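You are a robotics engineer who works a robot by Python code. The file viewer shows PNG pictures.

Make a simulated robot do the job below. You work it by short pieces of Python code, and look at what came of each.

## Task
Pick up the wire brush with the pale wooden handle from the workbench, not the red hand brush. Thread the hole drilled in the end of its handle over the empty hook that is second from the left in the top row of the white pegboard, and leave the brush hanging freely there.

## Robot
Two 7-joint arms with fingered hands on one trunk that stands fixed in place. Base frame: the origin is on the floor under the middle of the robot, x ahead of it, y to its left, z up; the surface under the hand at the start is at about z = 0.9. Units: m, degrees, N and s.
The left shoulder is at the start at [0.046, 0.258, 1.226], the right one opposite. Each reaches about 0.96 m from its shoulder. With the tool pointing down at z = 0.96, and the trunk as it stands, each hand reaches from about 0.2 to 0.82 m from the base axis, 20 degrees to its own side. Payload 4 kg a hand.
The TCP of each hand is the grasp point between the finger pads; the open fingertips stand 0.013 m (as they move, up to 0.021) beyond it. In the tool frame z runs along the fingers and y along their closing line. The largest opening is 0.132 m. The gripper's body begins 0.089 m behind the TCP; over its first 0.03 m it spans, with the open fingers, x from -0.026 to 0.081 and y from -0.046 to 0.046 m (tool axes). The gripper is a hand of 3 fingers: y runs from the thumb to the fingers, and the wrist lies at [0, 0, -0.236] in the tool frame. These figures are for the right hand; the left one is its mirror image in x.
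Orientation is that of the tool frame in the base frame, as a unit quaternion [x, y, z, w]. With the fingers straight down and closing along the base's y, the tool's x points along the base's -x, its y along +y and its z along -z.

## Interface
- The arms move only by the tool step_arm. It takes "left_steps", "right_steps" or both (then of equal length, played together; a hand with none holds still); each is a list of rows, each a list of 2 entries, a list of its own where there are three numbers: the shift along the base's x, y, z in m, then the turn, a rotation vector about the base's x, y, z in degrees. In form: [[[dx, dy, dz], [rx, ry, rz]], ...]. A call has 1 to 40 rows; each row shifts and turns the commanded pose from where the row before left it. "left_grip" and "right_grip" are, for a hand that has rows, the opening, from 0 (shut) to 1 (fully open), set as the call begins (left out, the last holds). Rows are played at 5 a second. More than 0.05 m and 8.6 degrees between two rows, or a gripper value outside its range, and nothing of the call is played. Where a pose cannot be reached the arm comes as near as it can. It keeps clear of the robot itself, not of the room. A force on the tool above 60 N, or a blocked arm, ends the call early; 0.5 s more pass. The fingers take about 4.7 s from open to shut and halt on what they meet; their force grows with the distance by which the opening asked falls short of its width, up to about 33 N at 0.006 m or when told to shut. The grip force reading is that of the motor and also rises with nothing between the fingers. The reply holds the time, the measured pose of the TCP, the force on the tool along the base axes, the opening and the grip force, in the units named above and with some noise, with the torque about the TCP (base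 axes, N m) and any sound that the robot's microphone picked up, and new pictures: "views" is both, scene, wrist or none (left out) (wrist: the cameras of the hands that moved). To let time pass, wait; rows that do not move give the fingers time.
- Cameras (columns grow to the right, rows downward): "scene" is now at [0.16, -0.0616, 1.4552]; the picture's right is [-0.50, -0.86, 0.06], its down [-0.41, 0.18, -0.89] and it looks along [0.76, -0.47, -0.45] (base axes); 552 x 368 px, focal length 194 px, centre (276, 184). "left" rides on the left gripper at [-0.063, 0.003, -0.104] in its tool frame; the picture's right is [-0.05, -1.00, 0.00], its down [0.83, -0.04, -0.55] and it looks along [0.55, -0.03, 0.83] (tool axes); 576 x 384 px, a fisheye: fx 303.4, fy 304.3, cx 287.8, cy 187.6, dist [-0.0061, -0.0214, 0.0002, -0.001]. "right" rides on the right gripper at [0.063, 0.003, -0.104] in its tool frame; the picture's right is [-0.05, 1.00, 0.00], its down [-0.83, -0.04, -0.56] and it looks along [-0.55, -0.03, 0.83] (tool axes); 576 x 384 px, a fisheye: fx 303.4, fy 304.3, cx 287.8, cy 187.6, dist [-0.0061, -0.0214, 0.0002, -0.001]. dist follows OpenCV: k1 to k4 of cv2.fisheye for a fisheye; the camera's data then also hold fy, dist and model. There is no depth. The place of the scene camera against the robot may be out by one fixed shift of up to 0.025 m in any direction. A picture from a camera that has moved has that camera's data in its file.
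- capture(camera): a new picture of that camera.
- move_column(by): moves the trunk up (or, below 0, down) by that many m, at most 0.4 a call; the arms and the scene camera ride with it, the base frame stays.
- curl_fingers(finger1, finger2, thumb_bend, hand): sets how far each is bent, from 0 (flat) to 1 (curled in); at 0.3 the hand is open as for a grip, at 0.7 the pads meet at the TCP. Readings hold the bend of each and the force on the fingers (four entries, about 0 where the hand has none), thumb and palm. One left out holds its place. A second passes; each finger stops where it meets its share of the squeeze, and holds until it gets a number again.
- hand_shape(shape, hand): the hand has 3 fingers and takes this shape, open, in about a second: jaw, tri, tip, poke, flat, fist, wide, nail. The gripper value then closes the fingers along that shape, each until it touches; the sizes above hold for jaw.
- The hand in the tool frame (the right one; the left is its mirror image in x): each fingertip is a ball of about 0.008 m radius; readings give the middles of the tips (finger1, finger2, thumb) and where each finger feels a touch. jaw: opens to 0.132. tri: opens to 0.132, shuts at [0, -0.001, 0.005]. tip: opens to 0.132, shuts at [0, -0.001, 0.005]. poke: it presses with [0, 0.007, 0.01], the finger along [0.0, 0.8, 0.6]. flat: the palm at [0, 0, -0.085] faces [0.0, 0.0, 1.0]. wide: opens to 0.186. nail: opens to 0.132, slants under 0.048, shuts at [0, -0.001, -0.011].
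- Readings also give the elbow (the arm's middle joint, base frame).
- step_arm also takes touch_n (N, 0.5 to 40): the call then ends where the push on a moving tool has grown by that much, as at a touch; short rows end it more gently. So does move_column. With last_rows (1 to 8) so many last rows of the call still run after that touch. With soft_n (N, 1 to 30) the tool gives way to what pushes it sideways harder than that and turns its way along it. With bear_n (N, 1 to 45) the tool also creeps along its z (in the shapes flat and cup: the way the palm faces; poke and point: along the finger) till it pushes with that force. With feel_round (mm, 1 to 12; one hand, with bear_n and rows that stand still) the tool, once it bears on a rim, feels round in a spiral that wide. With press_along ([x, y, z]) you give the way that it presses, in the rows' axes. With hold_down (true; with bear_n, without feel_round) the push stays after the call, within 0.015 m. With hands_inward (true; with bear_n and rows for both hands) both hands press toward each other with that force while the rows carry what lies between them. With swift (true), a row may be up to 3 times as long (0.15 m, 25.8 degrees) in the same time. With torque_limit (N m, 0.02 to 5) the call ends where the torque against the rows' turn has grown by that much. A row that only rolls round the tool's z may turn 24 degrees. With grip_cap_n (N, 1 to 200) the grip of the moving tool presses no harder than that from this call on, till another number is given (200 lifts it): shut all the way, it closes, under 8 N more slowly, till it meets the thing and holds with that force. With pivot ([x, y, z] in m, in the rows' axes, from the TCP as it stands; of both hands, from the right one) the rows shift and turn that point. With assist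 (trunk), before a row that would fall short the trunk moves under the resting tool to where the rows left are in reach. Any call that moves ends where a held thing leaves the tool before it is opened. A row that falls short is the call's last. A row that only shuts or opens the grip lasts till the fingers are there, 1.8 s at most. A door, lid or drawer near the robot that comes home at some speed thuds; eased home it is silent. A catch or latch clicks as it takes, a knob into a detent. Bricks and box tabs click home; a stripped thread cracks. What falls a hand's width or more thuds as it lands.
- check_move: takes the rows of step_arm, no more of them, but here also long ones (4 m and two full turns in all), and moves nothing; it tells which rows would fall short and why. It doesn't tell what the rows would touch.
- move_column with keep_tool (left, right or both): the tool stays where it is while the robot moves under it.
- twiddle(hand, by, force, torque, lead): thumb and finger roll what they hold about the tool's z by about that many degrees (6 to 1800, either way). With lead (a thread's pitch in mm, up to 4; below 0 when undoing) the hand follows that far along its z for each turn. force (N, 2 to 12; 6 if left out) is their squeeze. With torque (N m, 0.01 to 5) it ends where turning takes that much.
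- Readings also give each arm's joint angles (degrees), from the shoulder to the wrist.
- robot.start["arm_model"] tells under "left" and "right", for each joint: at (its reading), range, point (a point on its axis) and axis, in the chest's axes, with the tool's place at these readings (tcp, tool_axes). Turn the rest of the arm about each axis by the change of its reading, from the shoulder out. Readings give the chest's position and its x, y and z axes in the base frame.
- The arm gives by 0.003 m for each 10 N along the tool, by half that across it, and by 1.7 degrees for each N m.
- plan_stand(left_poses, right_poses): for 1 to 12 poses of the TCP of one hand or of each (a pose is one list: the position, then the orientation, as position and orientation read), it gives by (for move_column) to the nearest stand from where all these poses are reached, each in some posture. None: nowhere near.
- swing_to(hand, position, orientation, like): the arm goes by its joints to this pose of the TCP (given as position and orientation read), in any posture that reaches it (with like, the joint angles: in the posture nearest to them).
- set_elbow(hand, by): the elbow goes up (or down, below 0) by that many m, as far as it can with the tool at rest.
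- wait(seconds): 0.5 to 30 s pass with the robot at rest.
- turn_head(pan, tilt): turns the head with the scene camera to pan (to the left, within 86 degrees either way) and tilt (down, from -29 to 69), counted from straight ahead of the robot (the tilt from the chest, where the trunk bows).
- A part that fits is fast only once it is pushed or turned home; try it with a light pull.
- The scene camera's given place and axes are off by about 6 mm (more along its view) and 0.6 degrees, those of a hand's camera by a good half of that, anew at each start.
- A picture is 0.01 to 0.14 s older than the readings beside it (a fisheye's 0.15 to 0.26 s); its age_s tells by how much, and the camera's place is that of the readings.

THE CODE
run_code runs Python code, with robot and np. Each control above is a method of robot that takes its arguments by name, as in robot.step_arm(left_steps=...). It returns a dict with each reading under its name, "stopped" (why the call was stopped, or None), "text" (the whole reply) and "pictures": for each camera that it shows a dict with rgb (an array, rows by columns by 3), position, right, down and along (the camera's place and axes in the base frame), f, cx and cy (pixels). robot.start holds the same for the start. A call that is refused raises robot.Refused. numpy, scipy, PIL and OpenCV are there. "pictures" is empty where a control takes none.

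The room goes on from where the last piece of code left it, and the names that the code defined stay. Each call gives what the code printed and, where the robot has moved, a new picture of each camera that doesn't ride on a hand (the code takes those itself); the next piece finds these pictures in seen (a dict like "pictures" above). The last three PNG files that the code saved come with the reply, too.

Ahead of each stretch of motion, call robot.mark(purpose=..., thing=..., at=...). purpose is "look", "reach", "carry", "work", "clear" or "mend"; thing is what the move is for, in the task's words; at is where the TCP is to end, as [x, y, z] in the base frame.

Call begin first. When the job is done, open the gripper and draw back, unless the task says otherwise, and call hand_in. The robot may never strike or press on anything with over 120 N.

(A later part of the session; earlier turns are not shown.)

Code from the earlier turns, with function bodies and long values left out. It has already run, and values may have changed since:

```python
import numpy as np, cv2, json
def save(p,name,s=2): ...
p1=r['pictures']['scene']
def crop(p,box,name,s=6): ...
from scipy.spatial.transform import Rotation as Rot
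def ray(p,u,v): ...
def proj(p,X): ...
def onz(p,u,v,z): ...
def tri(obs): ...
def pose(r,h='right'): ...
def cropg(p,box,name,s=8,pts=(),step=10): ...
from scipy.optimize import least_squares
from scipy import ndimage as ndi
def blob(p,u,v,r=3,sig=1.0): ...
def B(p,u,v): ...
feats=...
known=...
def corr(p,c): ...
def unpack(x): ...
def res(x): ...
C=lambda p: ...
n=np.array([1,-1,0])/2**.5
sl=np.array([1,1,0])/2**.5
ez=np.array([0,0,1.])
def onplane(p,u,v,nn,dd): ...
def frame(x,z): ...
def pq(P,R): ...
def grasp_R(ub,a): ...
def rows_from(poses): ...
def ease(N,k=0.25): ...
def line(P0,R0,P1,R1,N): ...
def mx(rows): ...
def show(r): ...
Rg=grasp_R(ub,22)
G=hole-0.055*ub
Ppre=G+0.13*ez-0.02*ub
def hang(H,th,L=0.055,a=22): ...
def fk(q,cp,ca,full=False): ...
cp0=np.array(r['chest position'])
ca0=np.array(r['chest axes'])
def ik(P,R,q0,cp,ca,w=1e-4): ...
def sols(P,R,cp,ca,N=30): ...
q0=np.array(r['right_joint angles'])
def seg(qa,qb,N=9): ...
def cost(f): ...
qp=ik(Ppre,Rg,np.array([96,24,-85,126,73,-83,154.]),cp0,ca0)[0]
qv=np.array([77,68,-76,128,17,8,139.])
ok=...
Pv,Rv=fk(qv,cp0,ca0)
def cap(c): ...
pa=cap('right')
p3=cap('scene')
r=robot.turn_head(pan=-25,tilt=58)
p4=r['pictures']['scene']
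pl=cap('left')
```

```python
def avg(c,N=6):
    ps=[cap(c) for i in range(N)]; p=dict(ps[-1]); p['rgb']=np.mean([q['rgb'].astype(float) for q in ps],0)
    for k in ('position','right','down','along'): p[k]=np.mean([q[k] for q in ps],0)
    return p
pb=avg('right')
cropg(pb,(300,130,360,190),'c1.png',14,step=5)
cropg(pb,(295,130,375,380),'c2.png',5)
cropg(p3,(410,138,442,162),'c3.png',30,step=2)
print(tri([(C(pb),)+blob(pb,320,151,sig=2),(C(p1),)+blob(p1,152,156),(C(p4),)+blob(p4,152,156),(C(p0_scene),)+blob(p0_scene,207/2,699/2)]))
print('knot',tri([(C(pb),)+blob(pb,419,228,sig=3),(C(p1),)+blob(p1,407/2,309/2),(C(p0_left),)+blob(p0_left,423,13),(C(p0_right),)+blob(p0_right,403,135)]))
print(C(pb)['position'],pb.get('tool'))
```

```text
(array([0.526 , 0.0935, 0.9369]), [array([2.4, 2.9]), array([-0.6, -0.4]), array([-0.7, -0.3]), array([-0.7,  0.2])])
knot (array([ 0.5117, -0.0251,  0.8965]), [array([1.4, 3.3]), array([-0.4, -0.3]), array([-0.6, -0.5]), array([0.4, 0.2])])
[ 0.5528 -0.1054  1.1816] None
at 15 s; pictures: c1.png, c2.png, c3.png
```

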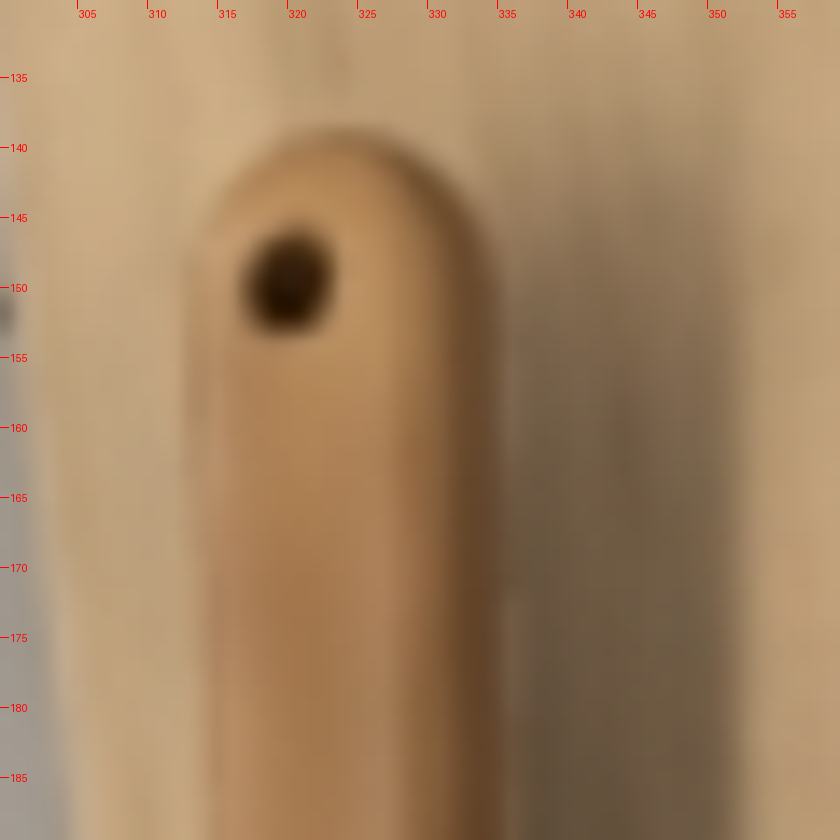

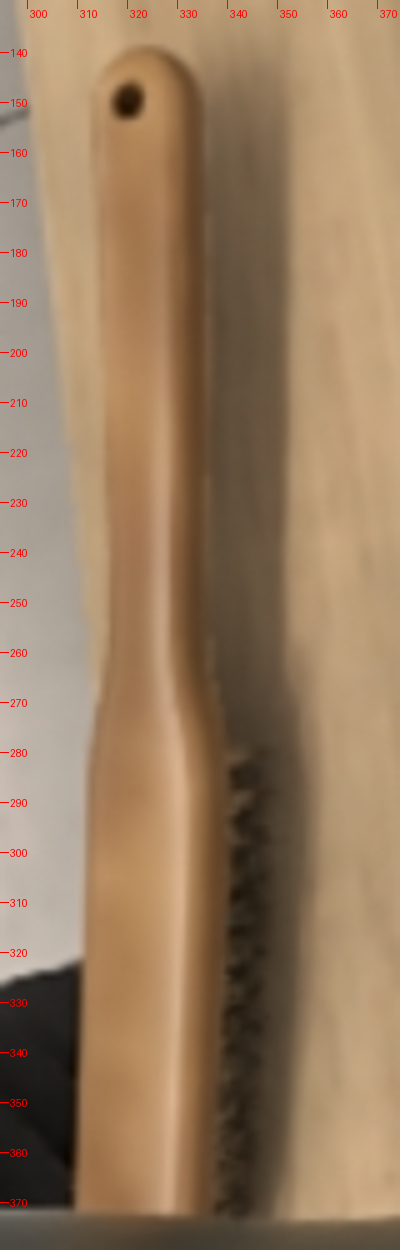

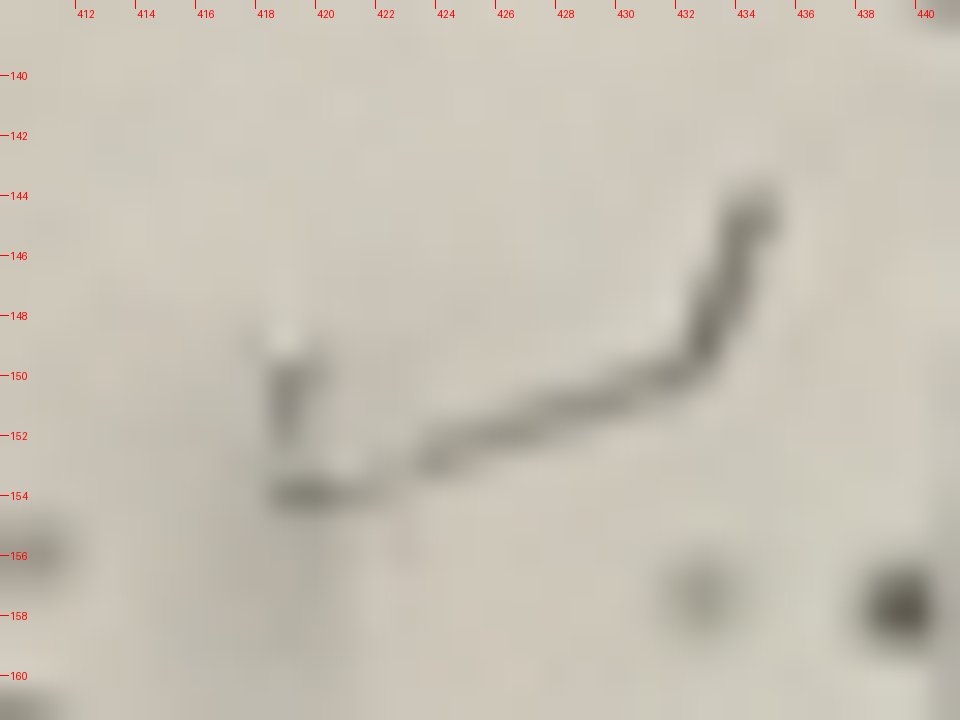

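```python
feats[3]=[B(p1,347,180),B(p0_right,783,479)]
feats[2]=[B(p1,387,261),B(p0_right,798,351)]
feats[1].append((pb,)+blob(pb,419,228,sig=3))
feats.append([(pb,)+blob(pb,320,151,sig=2),(p1,)+blob(p1,152,156),(p4,)+blob(p4,152,156),(p0_scene,)+blob(p0_scene,207/2,699/2)])
feats.append([(pb,)+blob(pb,414,118,sig=2),B(p1,325,252),B(p0_scene,258,607)])
feats.append([(pb,)+blob(pb,394,31,sig=2),B(p1,285,246),B(p0_scene,217,593)])
sig=np.r_[[.004,.004,.009],[.008]*3,[.0025]*3,[.004]*3,[.0025]*3,[.005]*3,[.014]*3]
x0=np.r_[np.zeros(21),np.concatenate([tri(f)[0] for f in feats])]
s=least_squares(res,x0,loss='soft_l1'); cal=unpack(s.x); print(cal); print(s.x[21:].reshape(-1,3)); print(np.round(res(s.x),1))
for base,pts in [((419,154.2),[(432.6,149.9),(434.6,144.3)]),((229.5,142),[(222.3,136.5),(222,131.5)]),((272.7,145),[(270.5,139.5),(270.7,134.3)])]:
    h1=onplane(C(p3),*base,n,0.994); print(h1,h1@sl)
    for uv in pts:
        X=onplane(C(p3),*uv,sl,h1@sl); print('  ',X,(X-h1)@n,X[2]-h1[2])
```

```text
{'scene': array([-0.0001,  0.0002,  0.0163, -0.0002,  0.0086, -0.0039]), 'left': array([-0.0007, -0.0015, -0.0001,  0.0025, -0.0012, -0.0019]), 'right': array([ 0.0013,  0.0019, -0.0028, -0.0126,  0.004 , -0.0084]), 'shift': array([ 0.013 , -0.0151, -0.0039])}
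[[ 0.3406 -0.1792  0.8979]
 [ 0.5133 -0.025   0.8992]
 [ 0.6138 -0.02    0.8964]
 [ 0.8124 -0.0058  0.8964]
 [ 0.3017 -0.3166  0.8994]
 [ 0.9409 -0.4641  1.0134]
 [ 0.662  -0.7317  1.0169]
 [ 0.3613 -1.03    1.0185]
 [ 0.8558 -0.546   1.6574]
 [ 0.9398 -0.4492  1.6549]
 [ 0.5263  0.093   0.9401]
 [ 0.5986  0.0226  0.932 ]
 [ 0.6952  0.1131  0.901 ]]
[-0.   0.   1.8 -0.   1.1 -0.5 -0.3 -0.6 -0.   0.6 -0.3 -0.5  0.5  0.8
 -1.1 -2.5  0.8 -1.7  0.9 -1.1 -0.3 -0.2 -0.   0.  -0.3  0.2 -0.2 -0.3
 -0.2  0.2  0.2 -0.1 -0.1 -0.4  0.2  0.3  0.3 -0.1 -0.1 -0.1 -0.1 -0.1
 -0.1 -0.1 -0.1 -0.  -0.6 -0.2 -0.3 -0.3  0.  -0.3  0.   0.1  0.4  0.4
  0.9  0.8  0.4  0.1  0.   0.   0.1  0.2 -0.2 -0.2  0.1 -0.2 -0.2  0.4
  0.1 -0.1 -0.1  0.2  0.1 -0.2 -0.1  0.2  0.1 -0.2 -0.   0.3  0.3 -0.3
 -0.2 -0.4 -0.  -0.1 -0.1 -0.7 -0.7 16.8  4.4 29.6 -0.2  0.2  0.3 -0.5
 -0.4 -0.2 -0.1 -0.   0.6 -0.1  0.   0.5  0.  -0.  -0.5]
[ 0.3988 -1.007   1.6665] -0.43005055935955694
   [ 0.3474 -0.9555  1.67  ] -0.07270846238655862 0.003495336306531538
   [ 0.3419 -0.9501  1.6882] -0.0804567379019632 0.02161445767965553
[ 0.9339 -0.4718  1.6706] 0.32671154077524633
   [ 0.8735 -0.4114  1.6723] -0.08544331291890585 0.0016807837949499582
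   [ 0.8687 -0.4067  1.6893] -0.09219178781564626 0.018692320881625424
[ 0.8044 -0.6013  1.6687] 0.14360508985435805
   [ 0.7438 -0.5407  1.6713] -0.08568359526121873 0.0025265494218333906
   [ 0.7399 -0.5368  1.689 ] -0.09124965653545405 0.020300189671699886
at 15 s; pictures: none, as the robot has not moved
```

```python
del feats[11]
x0=np.r_[np.zeros(21),np.concatenate([tri(f)[0] for f in feats])]
s=least_squares(res,x0,loss='soft_l1'); cal=unpack(s.x); print(cal); print(s.x[21:].reshape(-1,3)[10])
tip=np.array([0.743,-0.540,1.689]); td=np.cos(np.radians(65))*n-np.sin(np.radians(65))*ez
for a in (15,20,25,30):
    print(a,[(th,robot.plan_stand(right_poses=[pq(*hang(tip-0.02*td,th,0.045,a))])['text']) for th in (50,55,60,65,70)])
hole=s.x[21:].reshape(-1,3)[10]
he=tri([(C(p1),474/2-.5,409/2-.5),(C(p0_right),803/2,89/2-.5),(C(p0_left),855/2,198/2)]);print(he)
for uv in [(324.3,150),(325,200),(326,240),(325.7,290),(323,365)]: print(onz(C(pb),*uv,0.931))
```

```text
{'scene': array([-0.0002,  0.0002,  0.0162, -0.0009,  0.0082, -0.004 ]), 'left': array([-0.0007, -0.0014, -0.    ,  0.0023, -0.0014, -0.0018]), 'right': array([ 0.0016,  0.0029, -0.0028, -0.0104,  0.0036, -0.0077]), 'shift': array([ 0.013 , -0.0152, -0.0037])}
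[0.5262 0.0934 0.9396]
15 [(50, 'by: None'), (55, 'by: None'), (60, 'by: None'), (65, 'by: None'), (70, 'by: None')]
20 [(50, 'by: 0.2'), (55, 'by: None'), (60, 'by: None'), (65, 'by: None'), (70, 'by: None')]
25 [(50, 'by: 0.2'), (55, 'by: 0.2'), (60, 'by: None'), (65, 'by: None'), (70, 'by: None')]
30 [(50, 'by: 0.2'), (55, 'by: 0.2'), (60, 'by: 0.2'), (65, 'by: None'), (70, 'by: None')]
(array([ 0.32  , -0.0591,  0.9298]), [array([-0.3,  0. ]), array([-0.3, -0. ]), array([0. , 0.1])])
[0.5277 0.0951 0.931 ]
[0.4853 0.0629 0.931 ]
[0.4537 0.0375 0.931 ]
[0.4138 0.0068 0.931 ]
[ 0.3484 -0.0422  0.931 ]
at 15 s; pictures: scene
```

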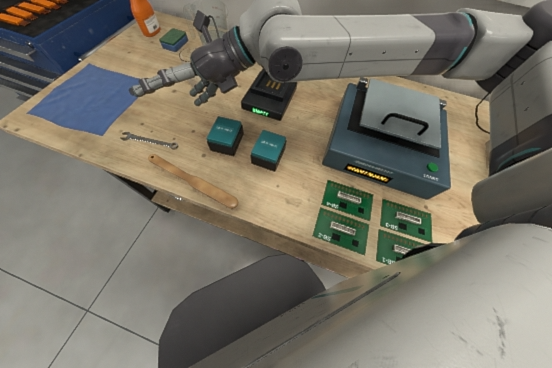

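```python
for th in (50,55,60,65,70,75):
    Pt,Rt=hang(tip-0.02*td-0.2*ez,th,0.045,25)
    q,e=ik(Pt,Rt,np.array([119,42,-75,71,41,-100,146.]),cp0,ca0)
    print(th,robot.plan_stand(right_poses=[pq(Pt,Rt)])['text'],np.round(q),round(e,4))
P0,R0=pose(r)
Pt,Rt=hang(tip-0.02*td-0.2*ez,50,0.045,25)
ps=line(P0,R0,Pt,Rt,20)+[hang(tip-0.02*td-0.2*ez,th,0.045,25) for th in (55,60,65,70,75)]
print(robot.check_move(right_steps=rows_from(ps))['text'])
for a,L in ((30,0.055),(35,0.055),(35,0.06)):
    print(a,L,[(th,robot.plan_stand(right_poses=[pq(*hang(tip-0.02*td,th,L,a))])['text']) for th in (60,65,70,75)])
```

```text
50 by: 0.2 [118.  44. -77.  74.  35. -95. 148.] 0.0
55 by: 0.2 [120.  41. -76.  69.  39. -97. 145.] 0.0
60 by: 0.2 [122.  38. -75.  63.  43. -99. 142.] 0.0
65 by: 0.2 [ 124.   34.  -75.   55.   46. -101.  139.] 0.0
70 by: 0.2 [ 127.   28.  -76.   43.   49. -102.  135.] 0.0
75 by: 0.2 [135.  17. -98.  21.  70. -96. 128.] 0.0003
every row is in reach
right fingertips at the last pose, as now bent (base frame): [[0.663, -0.565, 1.5], [0.65, -0.552, 1.484], [0.761, -0.452, 1.493]]
30 0.055 [(60, 'by: 0.2'), (65, 'by: 0.2'), (70, 'by: None'), (75, 'by: None')]
35 0.055 [(60, 'by: 0.2'), (65, 'by: 0.2'), (70, 'by: 0.2'), (75, 'by: None')]
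35 0.06 [(60, 'by: 0.2'), (65, 'by: 0.2'), (70, 'by: 0.2'), (75, 'by: None')]
at 15 s; pictures: scene
```

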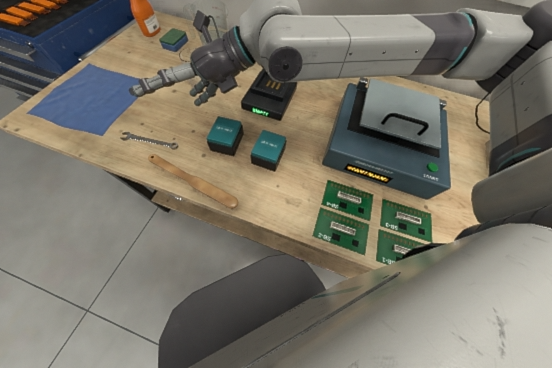

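```python
ub=np.array([0.8,0.6,0]); Rg=grasp_R(ub,25); G=hole-0.043*ub; G[2]=0.931
Ppre=G+0.07*ez-0.01*ub
rows=rows_from(line(P0,R0,Ppre,Rg,11)); print(mx(rows))
ck=robot.check_move(right_steps=rows+rows_from(line(Ppre,Rg,G,Rg,4)))['text']; print(ck)
if 'every row' in ck:
    robot.mark(purpose="reach",thing="wire brush with the pale wooden handle",at=G.tolist())
    r=robot.step_arm(right_steps=rows,right_grip=0.42); show(r)
    pc=avg('right'); pc['tool']=pose(r)
    cropg(pc,(0,0,576,384),'right.png',2,[proj(C(pc),hole),proj(C(pc),G),proj(C(pc),he[0])],step=50)
```

```text
(np.float64(0.014511361838778011), np.float64(5.0355696343048475))
every row is in reach
right fingertips at the last pose, as now bent (base frame): [[0.547, 0.016, 0.932], [0.53, 0.003, 0.922], [0.449, 0.128, 0.928]]
stopped None
right_position [0.4855, 0.0624, 1.0006]
right_orientation [0.926, 0.307, 0.207, -0.069]
right_wrist_force [-0.3, -0.3, 0.8]
right_wrist_torque [0.0, 0.0, -0.03]
right_grip_width 0.0551
right_grasp_force 0.0
right_shape jaw
right_bend [0.53, 0.53, 0.53]
right_finger forces [0.0, 0.0, 0.0, 0.0, 0.0, 0.1]
right_fingertips [[0.0114, 0.0347, 0.0048], [-0.0115, 0.0349, 0.005], [-0.0003, -0.0366, 0.0043]]
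right_joint angles [105.8, 25.7, -104.1, 125.0, 67.3, -66.3, 159.1]
right_elbow [0.3619, -0.38, 1.2719]
right joints allow a turn about the tool's z of [20.0, -340.0]
trunk travel left (down, up) [-0.258, 0.204]
chest position [0.0098, 0.0016, 1.2319]
at 18 s; pictures: scene, right.png
```

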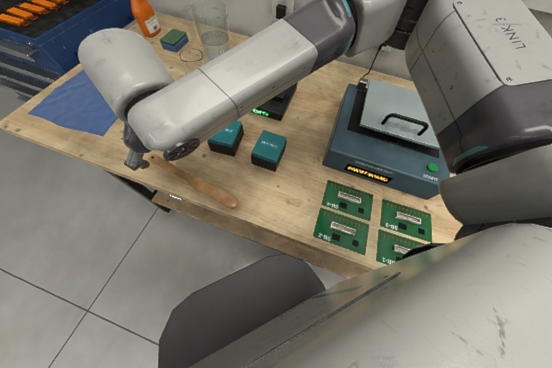

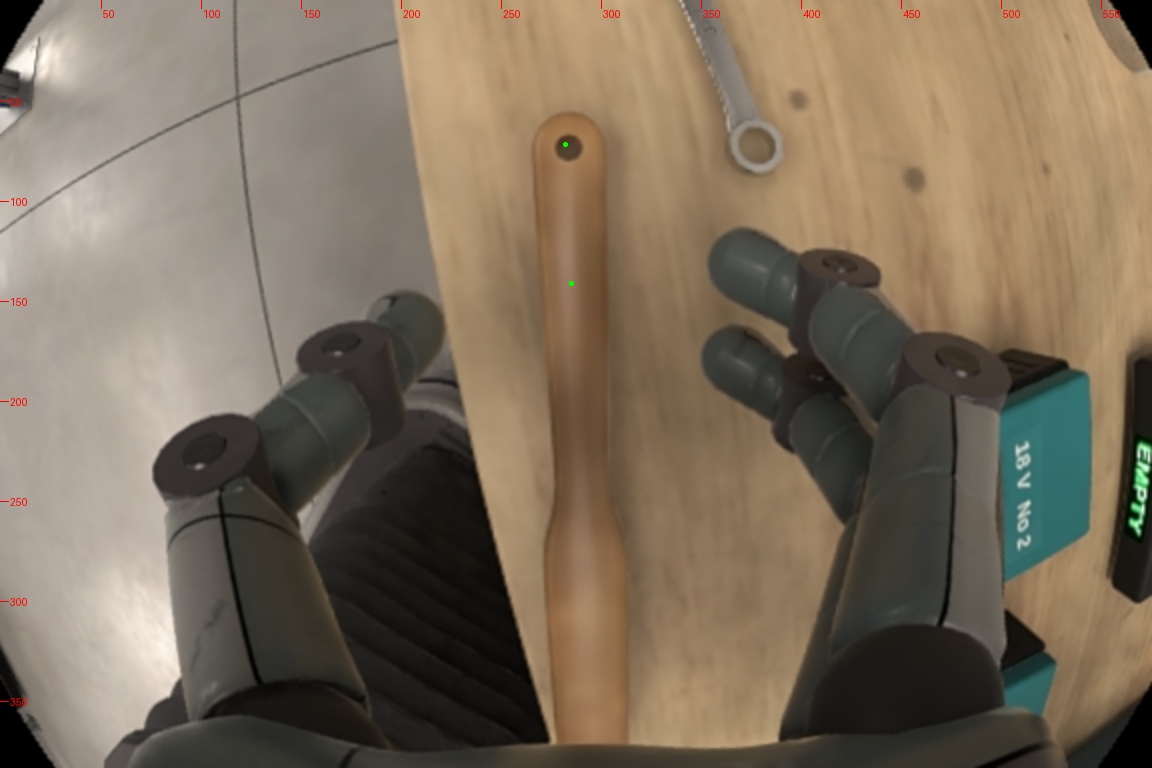

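```python
feats[10].append((pc,)+blob(pc,284,73,sig=4))
feats[1].append((pc,)+blob(pc,*proj(C(pc),s.x[21:].reshape(-1,3)[1]),sig=4)) if False else None
feats.append([(pb,)+blob(pb,414,118,sig=2),(pc,)+blob(pc,457,89,sig=3)])
feats.append([(pb,)+blob(pb,394,62,sig=2)]+[(pc,)+blob(pc,399,50,sig=3)])
for f in feats[-2:]: print(tri([(C(p),u,v) for p,u,v in f]))
for uv in [(457,89),(399,50)]:
    X=onz(C(pc),*uv,0.899); print(X,proj(C(pb),X),proj(C(p1),X))
print(tri([(C(p),u,v) for p,u,v in (feats[10][0],feats[10][-1])]))
print(tri([(p,u,v) for p,u,v in (feats[10][0],feats[10][-1])]))
cropg(pc,(250,45,320,115),'c1.png',12,step=5)
g=pc['rgb']; sat=(g[...,0]-g[...,1])/g.sum(2)
for v in (75,100,130,160,200,230,290,350):
    row=ndi.gaussian_filter1d(sat[v-2:v+3].mean(0),0.8); d=np.gradient(row); l=255+d[255:285].argmax(); rr=295+d[295:325].argmin()
    A_,B_=onz(C(pc),l,v,0.931),onz(C(pc),rr,v,0.931); print(v,l,rr,(A_+B_)/2,np.linalg.norm(A_-B_))
```

```text
(array([0.5865, 0.0037, 0.96  ]), [array([-0.3,  8.5]), array([  3.4, -10. ])])
(array([0.6088, 0.0455, 0.9504]), [array([-3.9, 29.5]), array([ 19.5, -34. ])])
[ 0.6105 -0.0209  0.899 ] [464.9818 136.1833] [192.9584 130.0992]
[0.603  0.0372 0.899 ] [413.5778 118.5621] [173.9361 137.6279]
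(array([0.5262, 0.0923, 0.9407]), [array([-0. ,  0.1]), array([ 0.1, -0.2])])
(array([0.5288, 0.0958, 0.9437]), [array([-0. ,  1.2]), array([ 0.4, -2. ])])
code22:11: RuntimeWarning: invalid value encountered in divide
  g=pc['rgb']; sat=(g[...,0]-g[...,1])/g.sum(2)
75 265 302 [0.5265 0.093  0.931 ] 0.023607578337619044
100 267 303 [0.5135 0.0829 0.931 ] 0.022831880881036784
130 269 303 [0.498  0.0714 0.931 ] 0.021549278404058174
160 271 304 [0.4828 0.0598 0.931 ] 0.021043227760270036
200 274 303 [0.4618 0.0446 0.931 ] 0.01883948162834761
230 276 303 [0.4455 0.0326 0.931 ] 0.017933238935018896
290 272 314 [0.4097 0.0049 0.931 ] 0.02990081324911
350 266 314 [ 0.3619 -0.0256  0.931 ] 0.03814145247396545
at 18 s; pictures: c1.png
```

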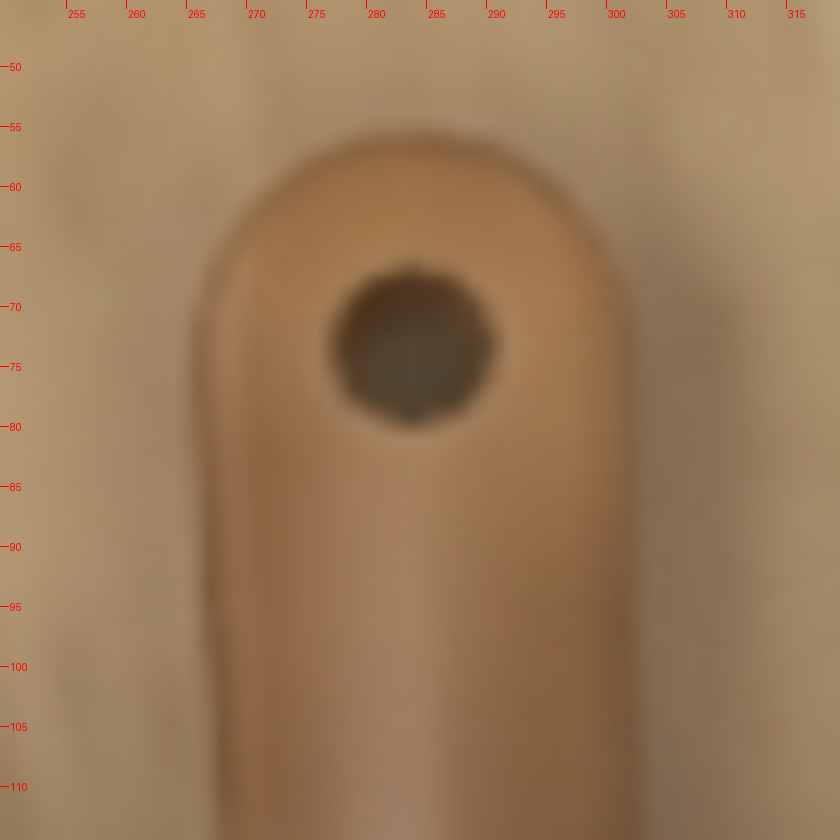

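```python
del feats[-2:]
feats.append([(pb,)+blob(pb,414,118,sig=2),(pc,)+blob(pc,399,50,sig=3),(p1,)+blob(p1,174,137.6)])
feats[2].append((pc,)+blob(pc,457,89,sig=3))
feats.append([(pb,394.2,139.5),(pc,377.7,72.3)])
x0=np.r_[np.zeros(21),np.concatenate([tri(f)[0] for f in feats])]
s=least_squares(res,x0,loss='soft_l1'); cal=unpack(s.x); print(cal); print(s.x[21:].reshape(-1,3)); print(np.round(res(s.x),1))
P,Rm=pose(r); tp=[P+Rm@np.array(t) for t in r['right_fingertips']]
def ring(p,X,rad):
    d=X-p['position']; d/=np.linalg.norm(d); e1=np.cross(d,ez+[.1,.2,0]); e1/=np.linalg.norm(e1); e2=np.cross(d,e1)
    return [proj(p,X+rad*(np.cos(t)*e1+np.sin(t)*e2)) for t in np.linspace(0,6.28,24)]
cropg(pc,(160,50,420,210),'c1.png',5,sum([ring(C(pc),t,0.008) for t in tp],[])+[(377.7,72.3)])
cropg(pb,(370,100,480,210),'c2.png',6,[(394.2,139.5)])
```

```text
{'scene': array([-0.0002,  0.0004,  0.0159, -0.0002,  0.0094, -0.0038]), 'left': array([-0.0006, -0.0012, -0.0002,  0.0021, -0.0012, -0.0012]), 'right': array([ 0.0015,  0.0032, -0.0041, -0.0102,  0.0033, -0.0079]), 'shift': array([ 0.0132, -0.0151, -0.0036])}
[[ 0.3399 -0.1791  0.899 ]
 [ 0.5129 -0.0256  0.8994]
 [ 0.6108 -0.0209  0.8994]
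 [ 0.8112 -0.0062  0.8973]
 [ 0.301  -0.3165  0.9003]
 [ 0.9398 -0.4642  1.0141]
 [ 0.6588 -0.7285  1.0195]
 [ 0.3591 -1.0228  1.0222]
 [ 0.853  -0.5447  1.657 ]
 [ 0.9374 -0.4485  1.6547]
 [ 0.5262  0.0927  0.9402]
 [ 0.6962  0.1132  0.9001]
 [ 0.6038  0.0377  0.8993]
 [ 0.5737  0.0418  0.9059]]
[-0.   0.1  1.8 -0.   1.2 -0.5 -0.2 -0.5 -0.1  0.5 -0.3 -0.3  0.6  1.3
 -1.7 -2.   0.7 -1.6  0.9 -1.1 -0.3 -0.2  0.1 -0.  -0.1  0.2 -0.1  0.
 -0.1 -0.5  0.2 -0.  -0.2  0.   0.2 -0.2  0.   0.2 -0.1  0.1 -0.6  0.1
 -0.2 -0.1 -0.1 -0.1 -0.1  0.  -0.4 -0.1 -0.1 -0.4  0.  -0.   0.   0.2
  0.5  0.5  1.1  0.8  0.4  0.2 -0.   0.   0.1  0.2 -0.2 -0.2  0.1 -0.2
 -0.2  0.4  0.1 -0.  -0.1  0.2  0.1 -0.2 -0.1  0.2  0.1 -0.1 -0.   0.2
  0.1 -0.1 -0.1 -0.2  0.   0.2 -0.2 -0.2  0.   0.2  0.3 -0.4 -0.3 -0.2
 -0.1 -0.   0.8  0.2 -0.7  0.1  0.3  0.  -0.3 -0.1  0.2 -0.   0.7 -0.1
  0.1  0.3  0.1 -0.1 -0.6]
at 18 s; pictures: c1.png, c2.png
```

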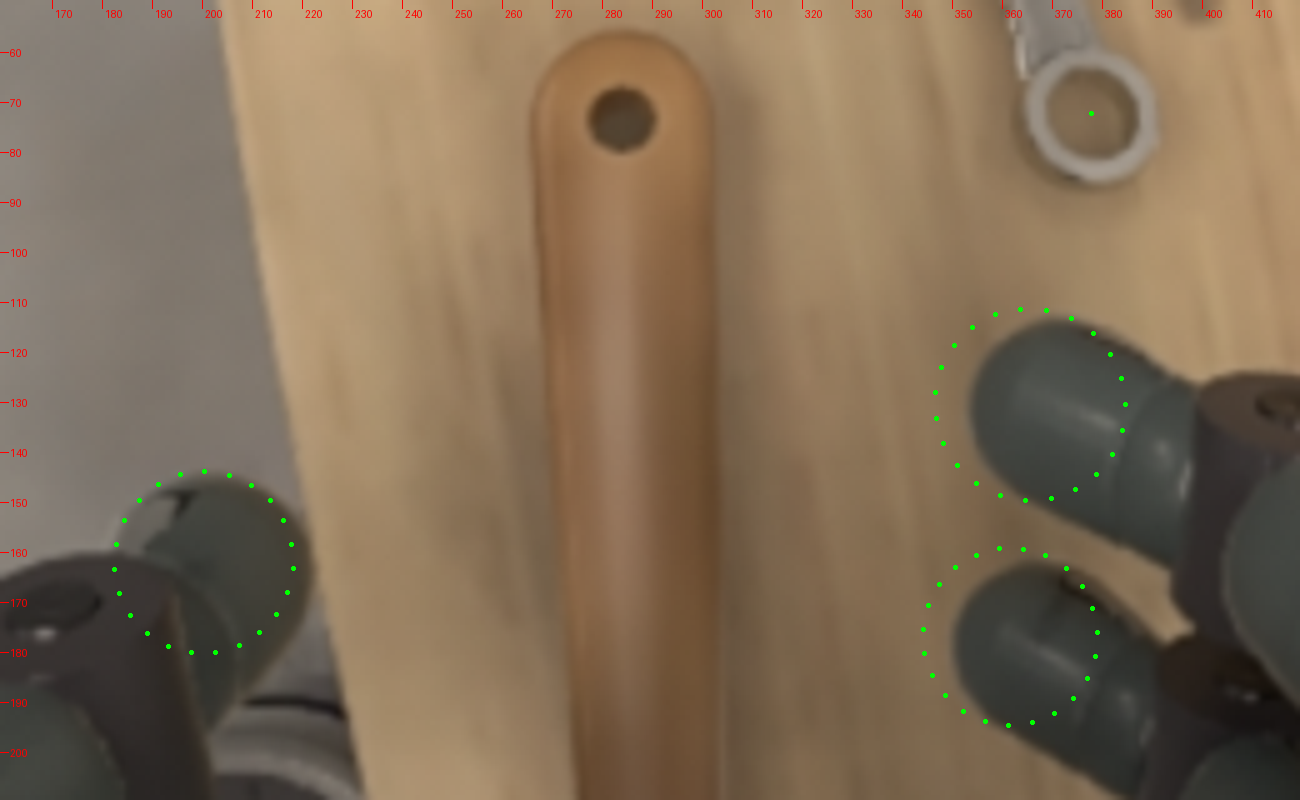

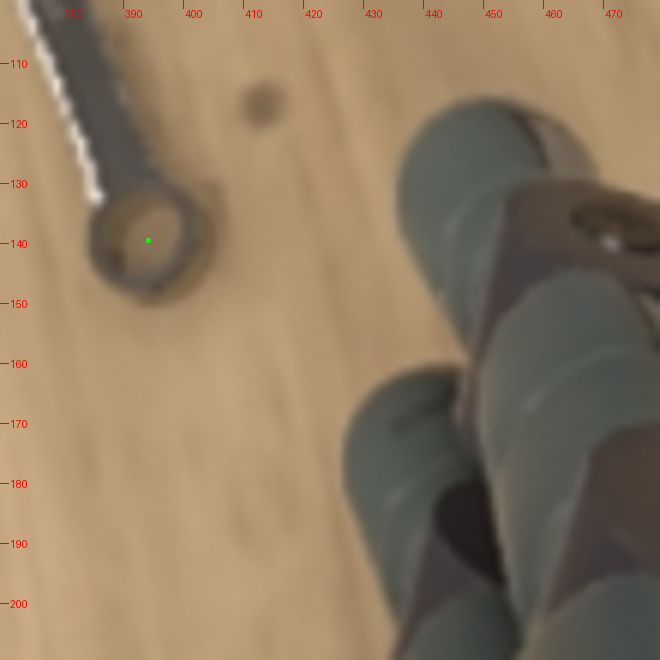

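```python
known+= [(pc,tp[0],371,131),(pc,tp[1],366,178),(pc,tp[2],205,162.5)]
s=least_squares(res,s.x,loss='soft_l1'); cal=unpack(s.x); print(cal); print(s.x[21:].reshape(-1,3)[[0,1,2,10,12]]); print(np.round(res(s.x)[-14:],1))
hole=s.x[21:].reshape(-1,3)[10]
c1_,c2_=onz(C(pc),284,75,0.933),onz(C(pc),289.5,230,0.933); ub=c1_-c2_; ub/=np.linalg.norm(ub); print(c1_,c2_,ub)
hc=onz(C(pc),*blob(pc,284,73,sig=4),hole[2]); print(hc,hole)
Rg=grasp_R(ub,25); Gc=hc-0.045*ub; Gc[2]=hole[2]-0.008; G=Gc-0.0047*Rg[:,2]+0.0006*Rg[:,1]
print(G)
P0,R0=pose(r)
rows=rows_from(line(P0,R0,G,Rg,7))
if abs(G[2]-0.936)<0.004:
    robot.mark(purpose="reach",thing="wire brush with the pale wooden handle",at=G.tolist())
    r=robot.step_arm(right_steps=rows,right_grip=0.28); show(r)
    pd=avg('right'); pd['tool']=pose(r)
    cropg(pd,(0,0,576,384),'right.png',2,[proj(C(pd),hc),proj(C(pd),Gc)],step=50)
```

```text
{'scene': array([-0.0002,  0.0005,  0.0162, -0.0012,  0.0084, -0.0039]), 'left': array([-0.0009, -0.0012,  0.0002,  0.0018, -0.0018, -0.0019]), 'right': array([-0.0013,  0.0029, -0.0041, -0.0097,  0.0084, -0.0063]), 'shift': array([ 0.0122, -0.0146, -0.0025])}
[[ 0.3395 -0.1786  0.8975]
 [ 0.5124 -0.0245  0.8992]
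 [ 0.6106 -0.0198  0.8992]
 [ 0.5257  0.0944  0.9399]
 [ 0.6039  0.039   0.8986]]
[-0.   0.7  0.   0.1  0.1  0.2 -0.3 -0.6 -0.5  0.3 -0.  -0.4 -0.2  0.2]
[0.5257 0.0943 0.933 ] [0.4449 0.0345 0.933 ] [0.804  0.5946 0.    ]
[0.5256 0.0944 0.9399] [0.5257 0.0944 0.9399]
[0.4882 0.066  0.9362]
stopped None
right_position [0.4865, 0.0644, 0.9359]
right_orientation [0.927, 0.307, 0.203, -0.067]
right_wrist_force [-0.2, -0.1, -0.6]
right_wrist_torque [-0.02, 0.04, 0.03]
right_grip_width 0.0372
right_grasp_force 0.0
right_shape jaw
right_bend [0.59, 0.59, 0.59]
right_finger forces [0.1, 0.0, 0.0, 0.1, 0.1, 0.0]
right_fingertips [[0.0126, 0.0273, 0.0049], [-0.0112, 0.0272, 0.0045], [0.0002, -0.0281, 0.0036]]
right_joint angles [100.4, 23.9, -109.5, 122.2, 58.9, -62.9, 161.4]
right_elbow [0.3689, -0.3686, 1.24]
right joints allow a turn about the tool's z of [70.0, -360.0]
trunk travel left (down, up) [-0.258, 0.204]
chest position [0.0101, -0.0001, 1.2308]
at 20 s; pictures: scene, right.png
```

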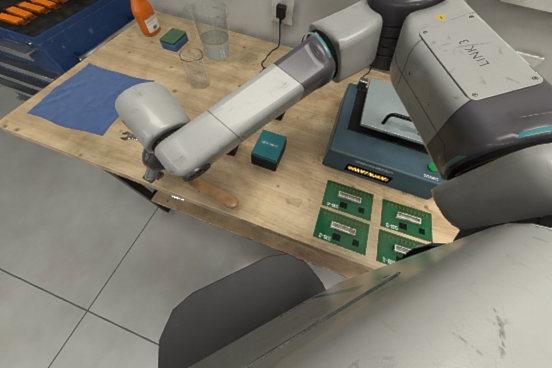

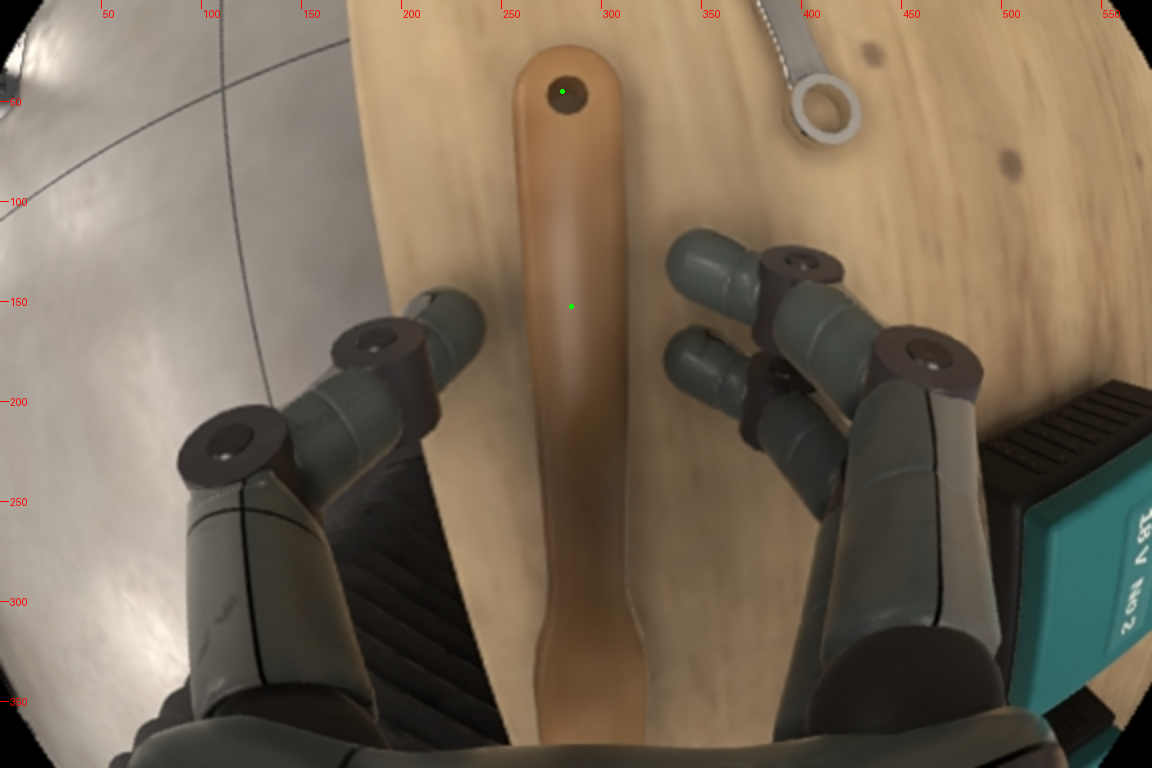

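```python
Z=[[0,0,0],[0,0,0]]
r=robot.step_arm(right_steps=[Z,Z],right_grip=0.0); show(r)
pe=avg('right'); pe['tool']=pose(r)
cropg(pe,(0,0,576,384),'right.png',2,[proj(C(pe),hc),proj(C(pe),Gc)],step=50)
```

```text
stopped None
right_position [0.4878, 0.0643, 0.9382]
right_orientation [0.927, 0.307, 0.204, -0.067]
right_wrist_force [0.2, -0.8, 0.1]
right_mean force [0.01, 0.11, 0.26]
right_wrist_torque [0.05, -0.06, 0.03]
right_grip_width 0.0182
right_grasp_force 32.7
right_shape jaw
right_bend [0.66, 0.66, 0.64]
right_finger forces [15.8, 15.7, 0.0, 0.0, 32.2, 0.0]
right_fingertips [[0.0118, 0.0147, 0.005], [-0.0113, 0.0148, 0.0054], [-0.0003, -0.0168, 0.0032]]
right_touch [[0.0105, 0.0098, 0.0066], [-0.0109, 0.0101, 0.0053], [-0.0001, -0.0107, 0.0027]]
right_joint angles [100.4, 23.9, -109.4, 122.2, 58.9, -62.9, 161.4]
right_elbow [0.3669, -0.3707, 1.2404]
right joints allow a turn about the tool's z of [70.0, -360.0]
trunk travel left (down, up) [-0.258, 0.204]
chest position [0.0101, -0.0, 1.2308]
at 22 s; pictures: scene, right.png
```

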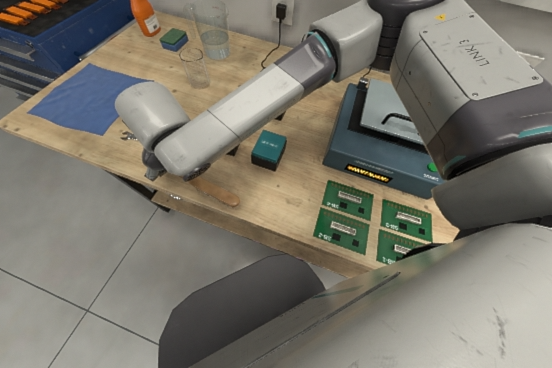

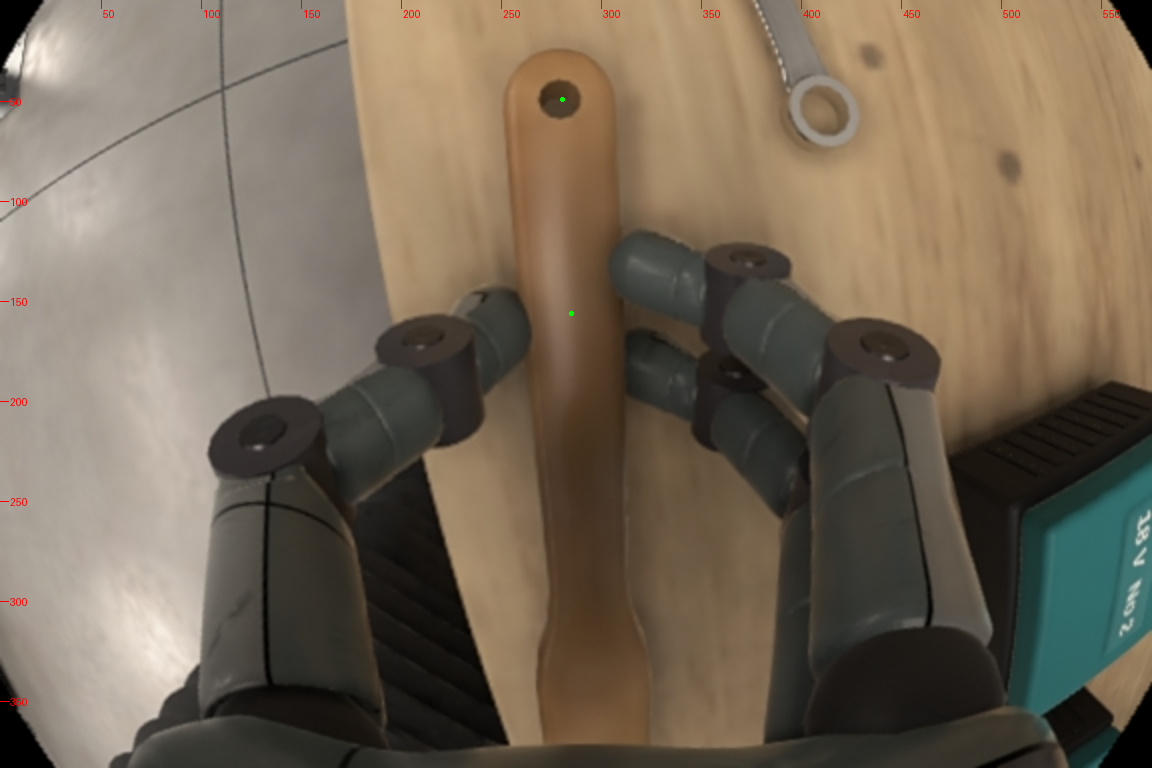

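```python
robot.mark(purpose="carry",thing="wire brush to the second hook of the top row",at=hang(tip-0.02*td,62,0.045,25)[0].tolist())
P0,R0=pose(r)
r=robot.step_arm(right_steps=[[[0,0,d],[0,0,0]] for d in (0.003,0.006,0.01,0.012,0.012,0.007)]); show(r)
pf=avg('right'); pf['tool']=pose(r)
cropg(pf,(0,0,576,384),'right.png',2,step=50)
cropg(pf,(245,15,315,85),'c1.png',12,step=5)
```

```text
stopped None
right_position [0.4872, 0.0647, 0.9885]
right_orientation [0.927, 0.307, 0.204, -0.066]
right_wrist_force [-0.6, 0.0, -1.4]
right_wrist_torque [0.1, -0.11, 0.0]
right_grip_width 0.0182
right_grasp_force 32.7
right_shape jaw
right_bend [0.66, 0.66, 0.64]
right_finger forces [17.3, 15.1, 0.0, 0.1, 32.0, 0.0]
right_fingertips [[0.0118, 0.0147, 0.005], [-0.0113, 0.0148, 0.0054], [-0.0003, -0.0168, 0.0032]]
right_touch [[0.011, 0.0094, 0.0067], [-0.0109, 0.0096, 0.0054], [0.0001, -0.0104, 0.003]]
right_joint angles [104.9, 24.5, -105.3, 123.6, 66.2, -65.6, 159.3]
right_elbow [0.3664, -0.3715, 1.2693]
right joints allow a turn about the tool's z of [60.0, -350.0]
trunk travel left (down, up) [-0.258, 0.204]
chest position [0.0104, 0.0021, 1.2324]
at 23 s; pictures: scene, right.png, c1.png
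```

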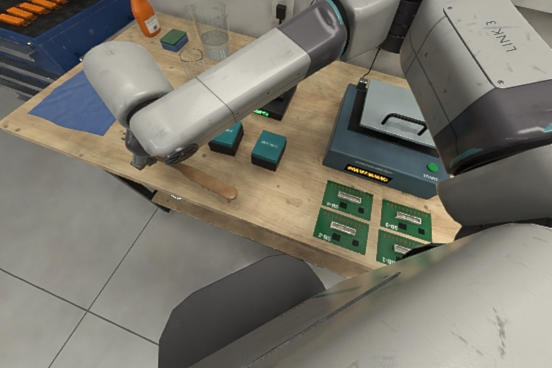

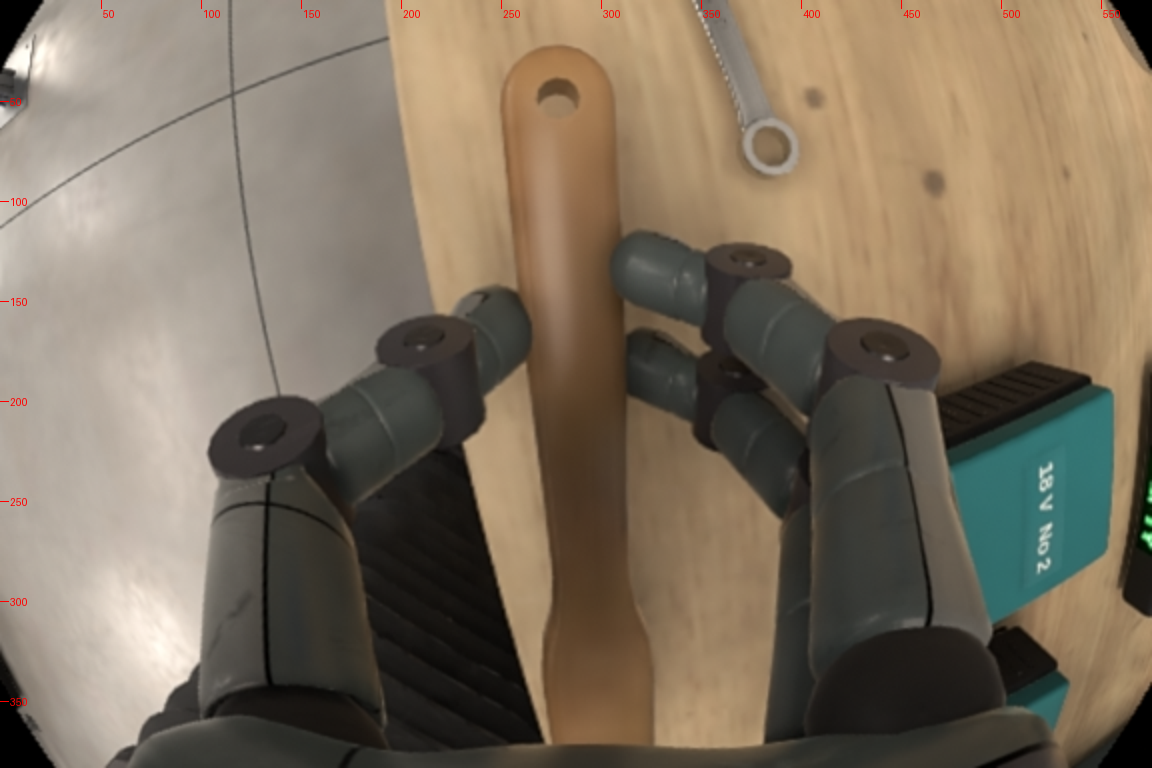

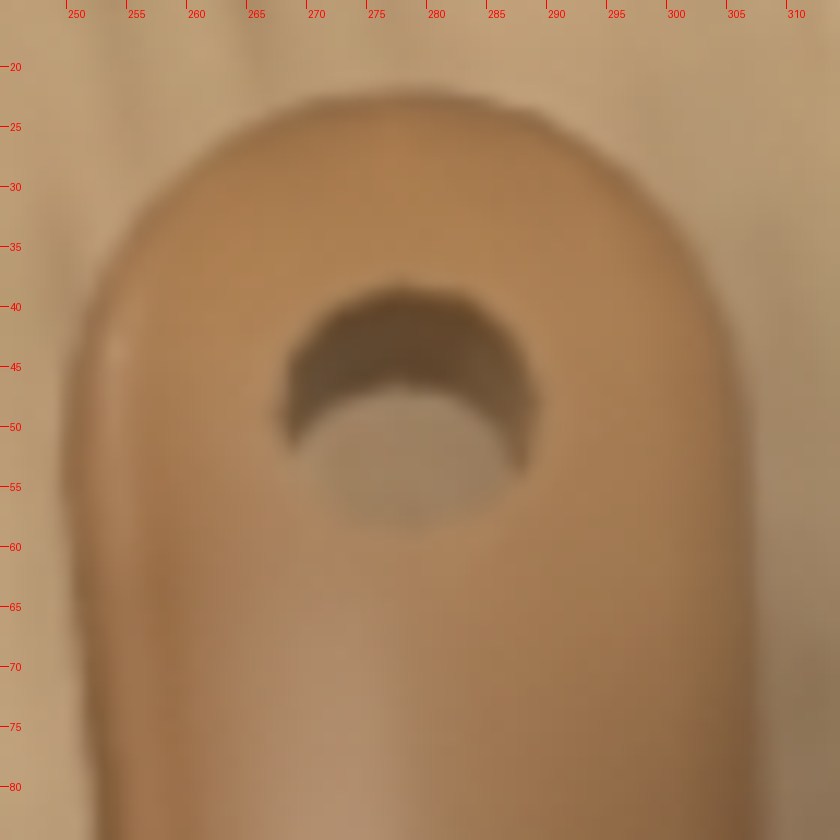

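```python
r=robot.move_column(by=0.2); show(r); print(r['chest axes'])
cp1=np.array(r['chest position']);ca1=np.array(r['chest axes'])
def camat(P,R,ref=None):
    ref=ref or pf; Pr,Rr=ref['tool']; q=C(ref); q=dict(q); M=R@Rr.T
    q['position']=P+M@(q['position']-Pr)
    for k in ('right','down','along'): q[k]=M@q[k]
    return q
hb=np.array([0.804,-0.601,1.669])
V1=hang(tip+0.12*sl-0.06*n+0.03*ez,50,0.045,22); V2=hang(tip+0.03*sl-0.025*td,60,0.045,22)
for V in (V1,V2): print(V[0],proj(camat(*V),tip),proj(camat(*V),hb))
P0,R0=pose(r)
def bez(P0,R0,Pm,P1,R1,N):
    rv=Rot.from_matrix(R1@R0.T).as_rotvec()
    return [((1-s)**2*P0+2*s*(1-s)*Pm+s*s*P1,Rot.from_rotvec(rv*s).as_matrix()@R0) for s in ease(N)]
ps=bez(P0,R0,(P0+V1[0])/2+[0,0,0.08]-0.04*n,*V1,26); rows=rows_from(ps); print(mx(rows))
more=[V1,V2,hang(tip-0.02*td,65,0.045,22),hang(tip+0.015*td,60,0.045,22),hang(tip+0.02*td,30,0.045,22),hang(tip+0.02*td+0.01*n,10,0.045,22),hang(hb-0.04*n,5,0.045,22)]
print(robot.check_move(right_steps=rows+rows_from(more))['text'])
```

```text
stopped None
right_position [0.4876, 0.0649, 1.1849]
right_orientation [0.927, 0.307, 0.204, -0.067]
right_wrist_force [0.0, 0.0, -1.5]
right_wrist_torque [0.1, -0.12, 0.01]
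right_grip_width 0.0181
right_grasp_force 33.1
right_shape jaw
right_bend [0.66, 0.66, 0.64]
right_finger forces [17.1, 14.5, 0.0, 0.0, 31.4, 0.1]
right_fingertips [[0.0118, 0.0147, 0.005], [-0.0113, 0.0148, 0.0054], [-0.0003, -0.0168, 0.0032]]
right_touch [[0.011, 0.0093, 0.0059], [-0.0112, 0.0107, 0.005], [0.0004, -0.0113, 0.0035]]
right_joint angles [63.4, 20.8, -74.4, 116.0, 49.8, -89.3, 139.7]
right_elbow [0.3086, -0.3484, 1.2947]
trunk travel left (down, up) [-0.458, 0.004]
chest position [-0.0267, 0.0021, 1.433]
[[1.0, 0.0, -0.0028], [0.0, 1.0, -0.0011], [0.0028, 0.0011, 1.0]]
[ 0.7611 -0.3883  1.6901] [459.796   48.8567] [415.1773  10.4106]
[ 0.7292 -0.4838  1.6892] [346.3638  73.7442] [325.7542   1.3587]
(np.float64(0.0363724297437587), np.float64(4.139105325486412))
every row is in reach
right fingertips at the last pose, as now bent (base frame): [[0.763, -0.582, 1.639], [0.768, -0.587, 1.616], [0.787, -0.56, 1.627]]
at 26 s; pictures: scene
```

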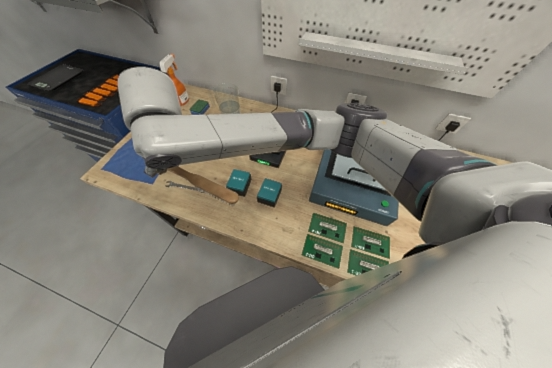

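```python
r=robot.step_arm(right_steps=rows+[Z]); show(r)
v1=avg('right',8); v1['tool']=pose(r)
cropg(v1,(0,0,576,384),'right.png',2,[proj(C(v1),tip),proj(C(v1),hb)],step=50)
cropg(v1,(390,0,490,90),'c1.png',10,step=5)
```

```text
stopped None
right_position [0.7609, -0.3889, 1.6923]
right_orientation [0.791, -0.328, 0.476, 0.199]
right_wrist_force [0.2, -0.3, -0.6]
right_wrist_torque [-0.08, -0.05, 0.01]
right_grip_width 0.0176
right_grasp_force 32.9
right_shape jaw
right_bend [0.66, 0.66, 0.64]
right_finger forces [15.5, 14.7, 0.0, 0.1, 30.5, 0.1]
right_fingertips [[0.0118, 0.0147, 0.005], [-0.0113, 0.0148, 0.0054], [-0.0003, -0.0168, 0.0032]]
right_touch [[0.0112, 0.01, 0.0064], [-0.0107, 0.0099, 0.0058], [-0.0001, -0.0112, 0.0031]]
right_joint angles [112.2, 14.8, -72.6, 39.6, 29.2, -90.6, 144.6]
right_elbow [0.3184, -0.3157, 1.5671]
right joints allow a turn about the tool's z of [30.0, -330.0]
trunk travel left (down, up) [-0.458, 0.004]
chest position [-0.0248, 0.0003, 1.4331]
at 33 s; pictures: scene, right.png, c1.png
```

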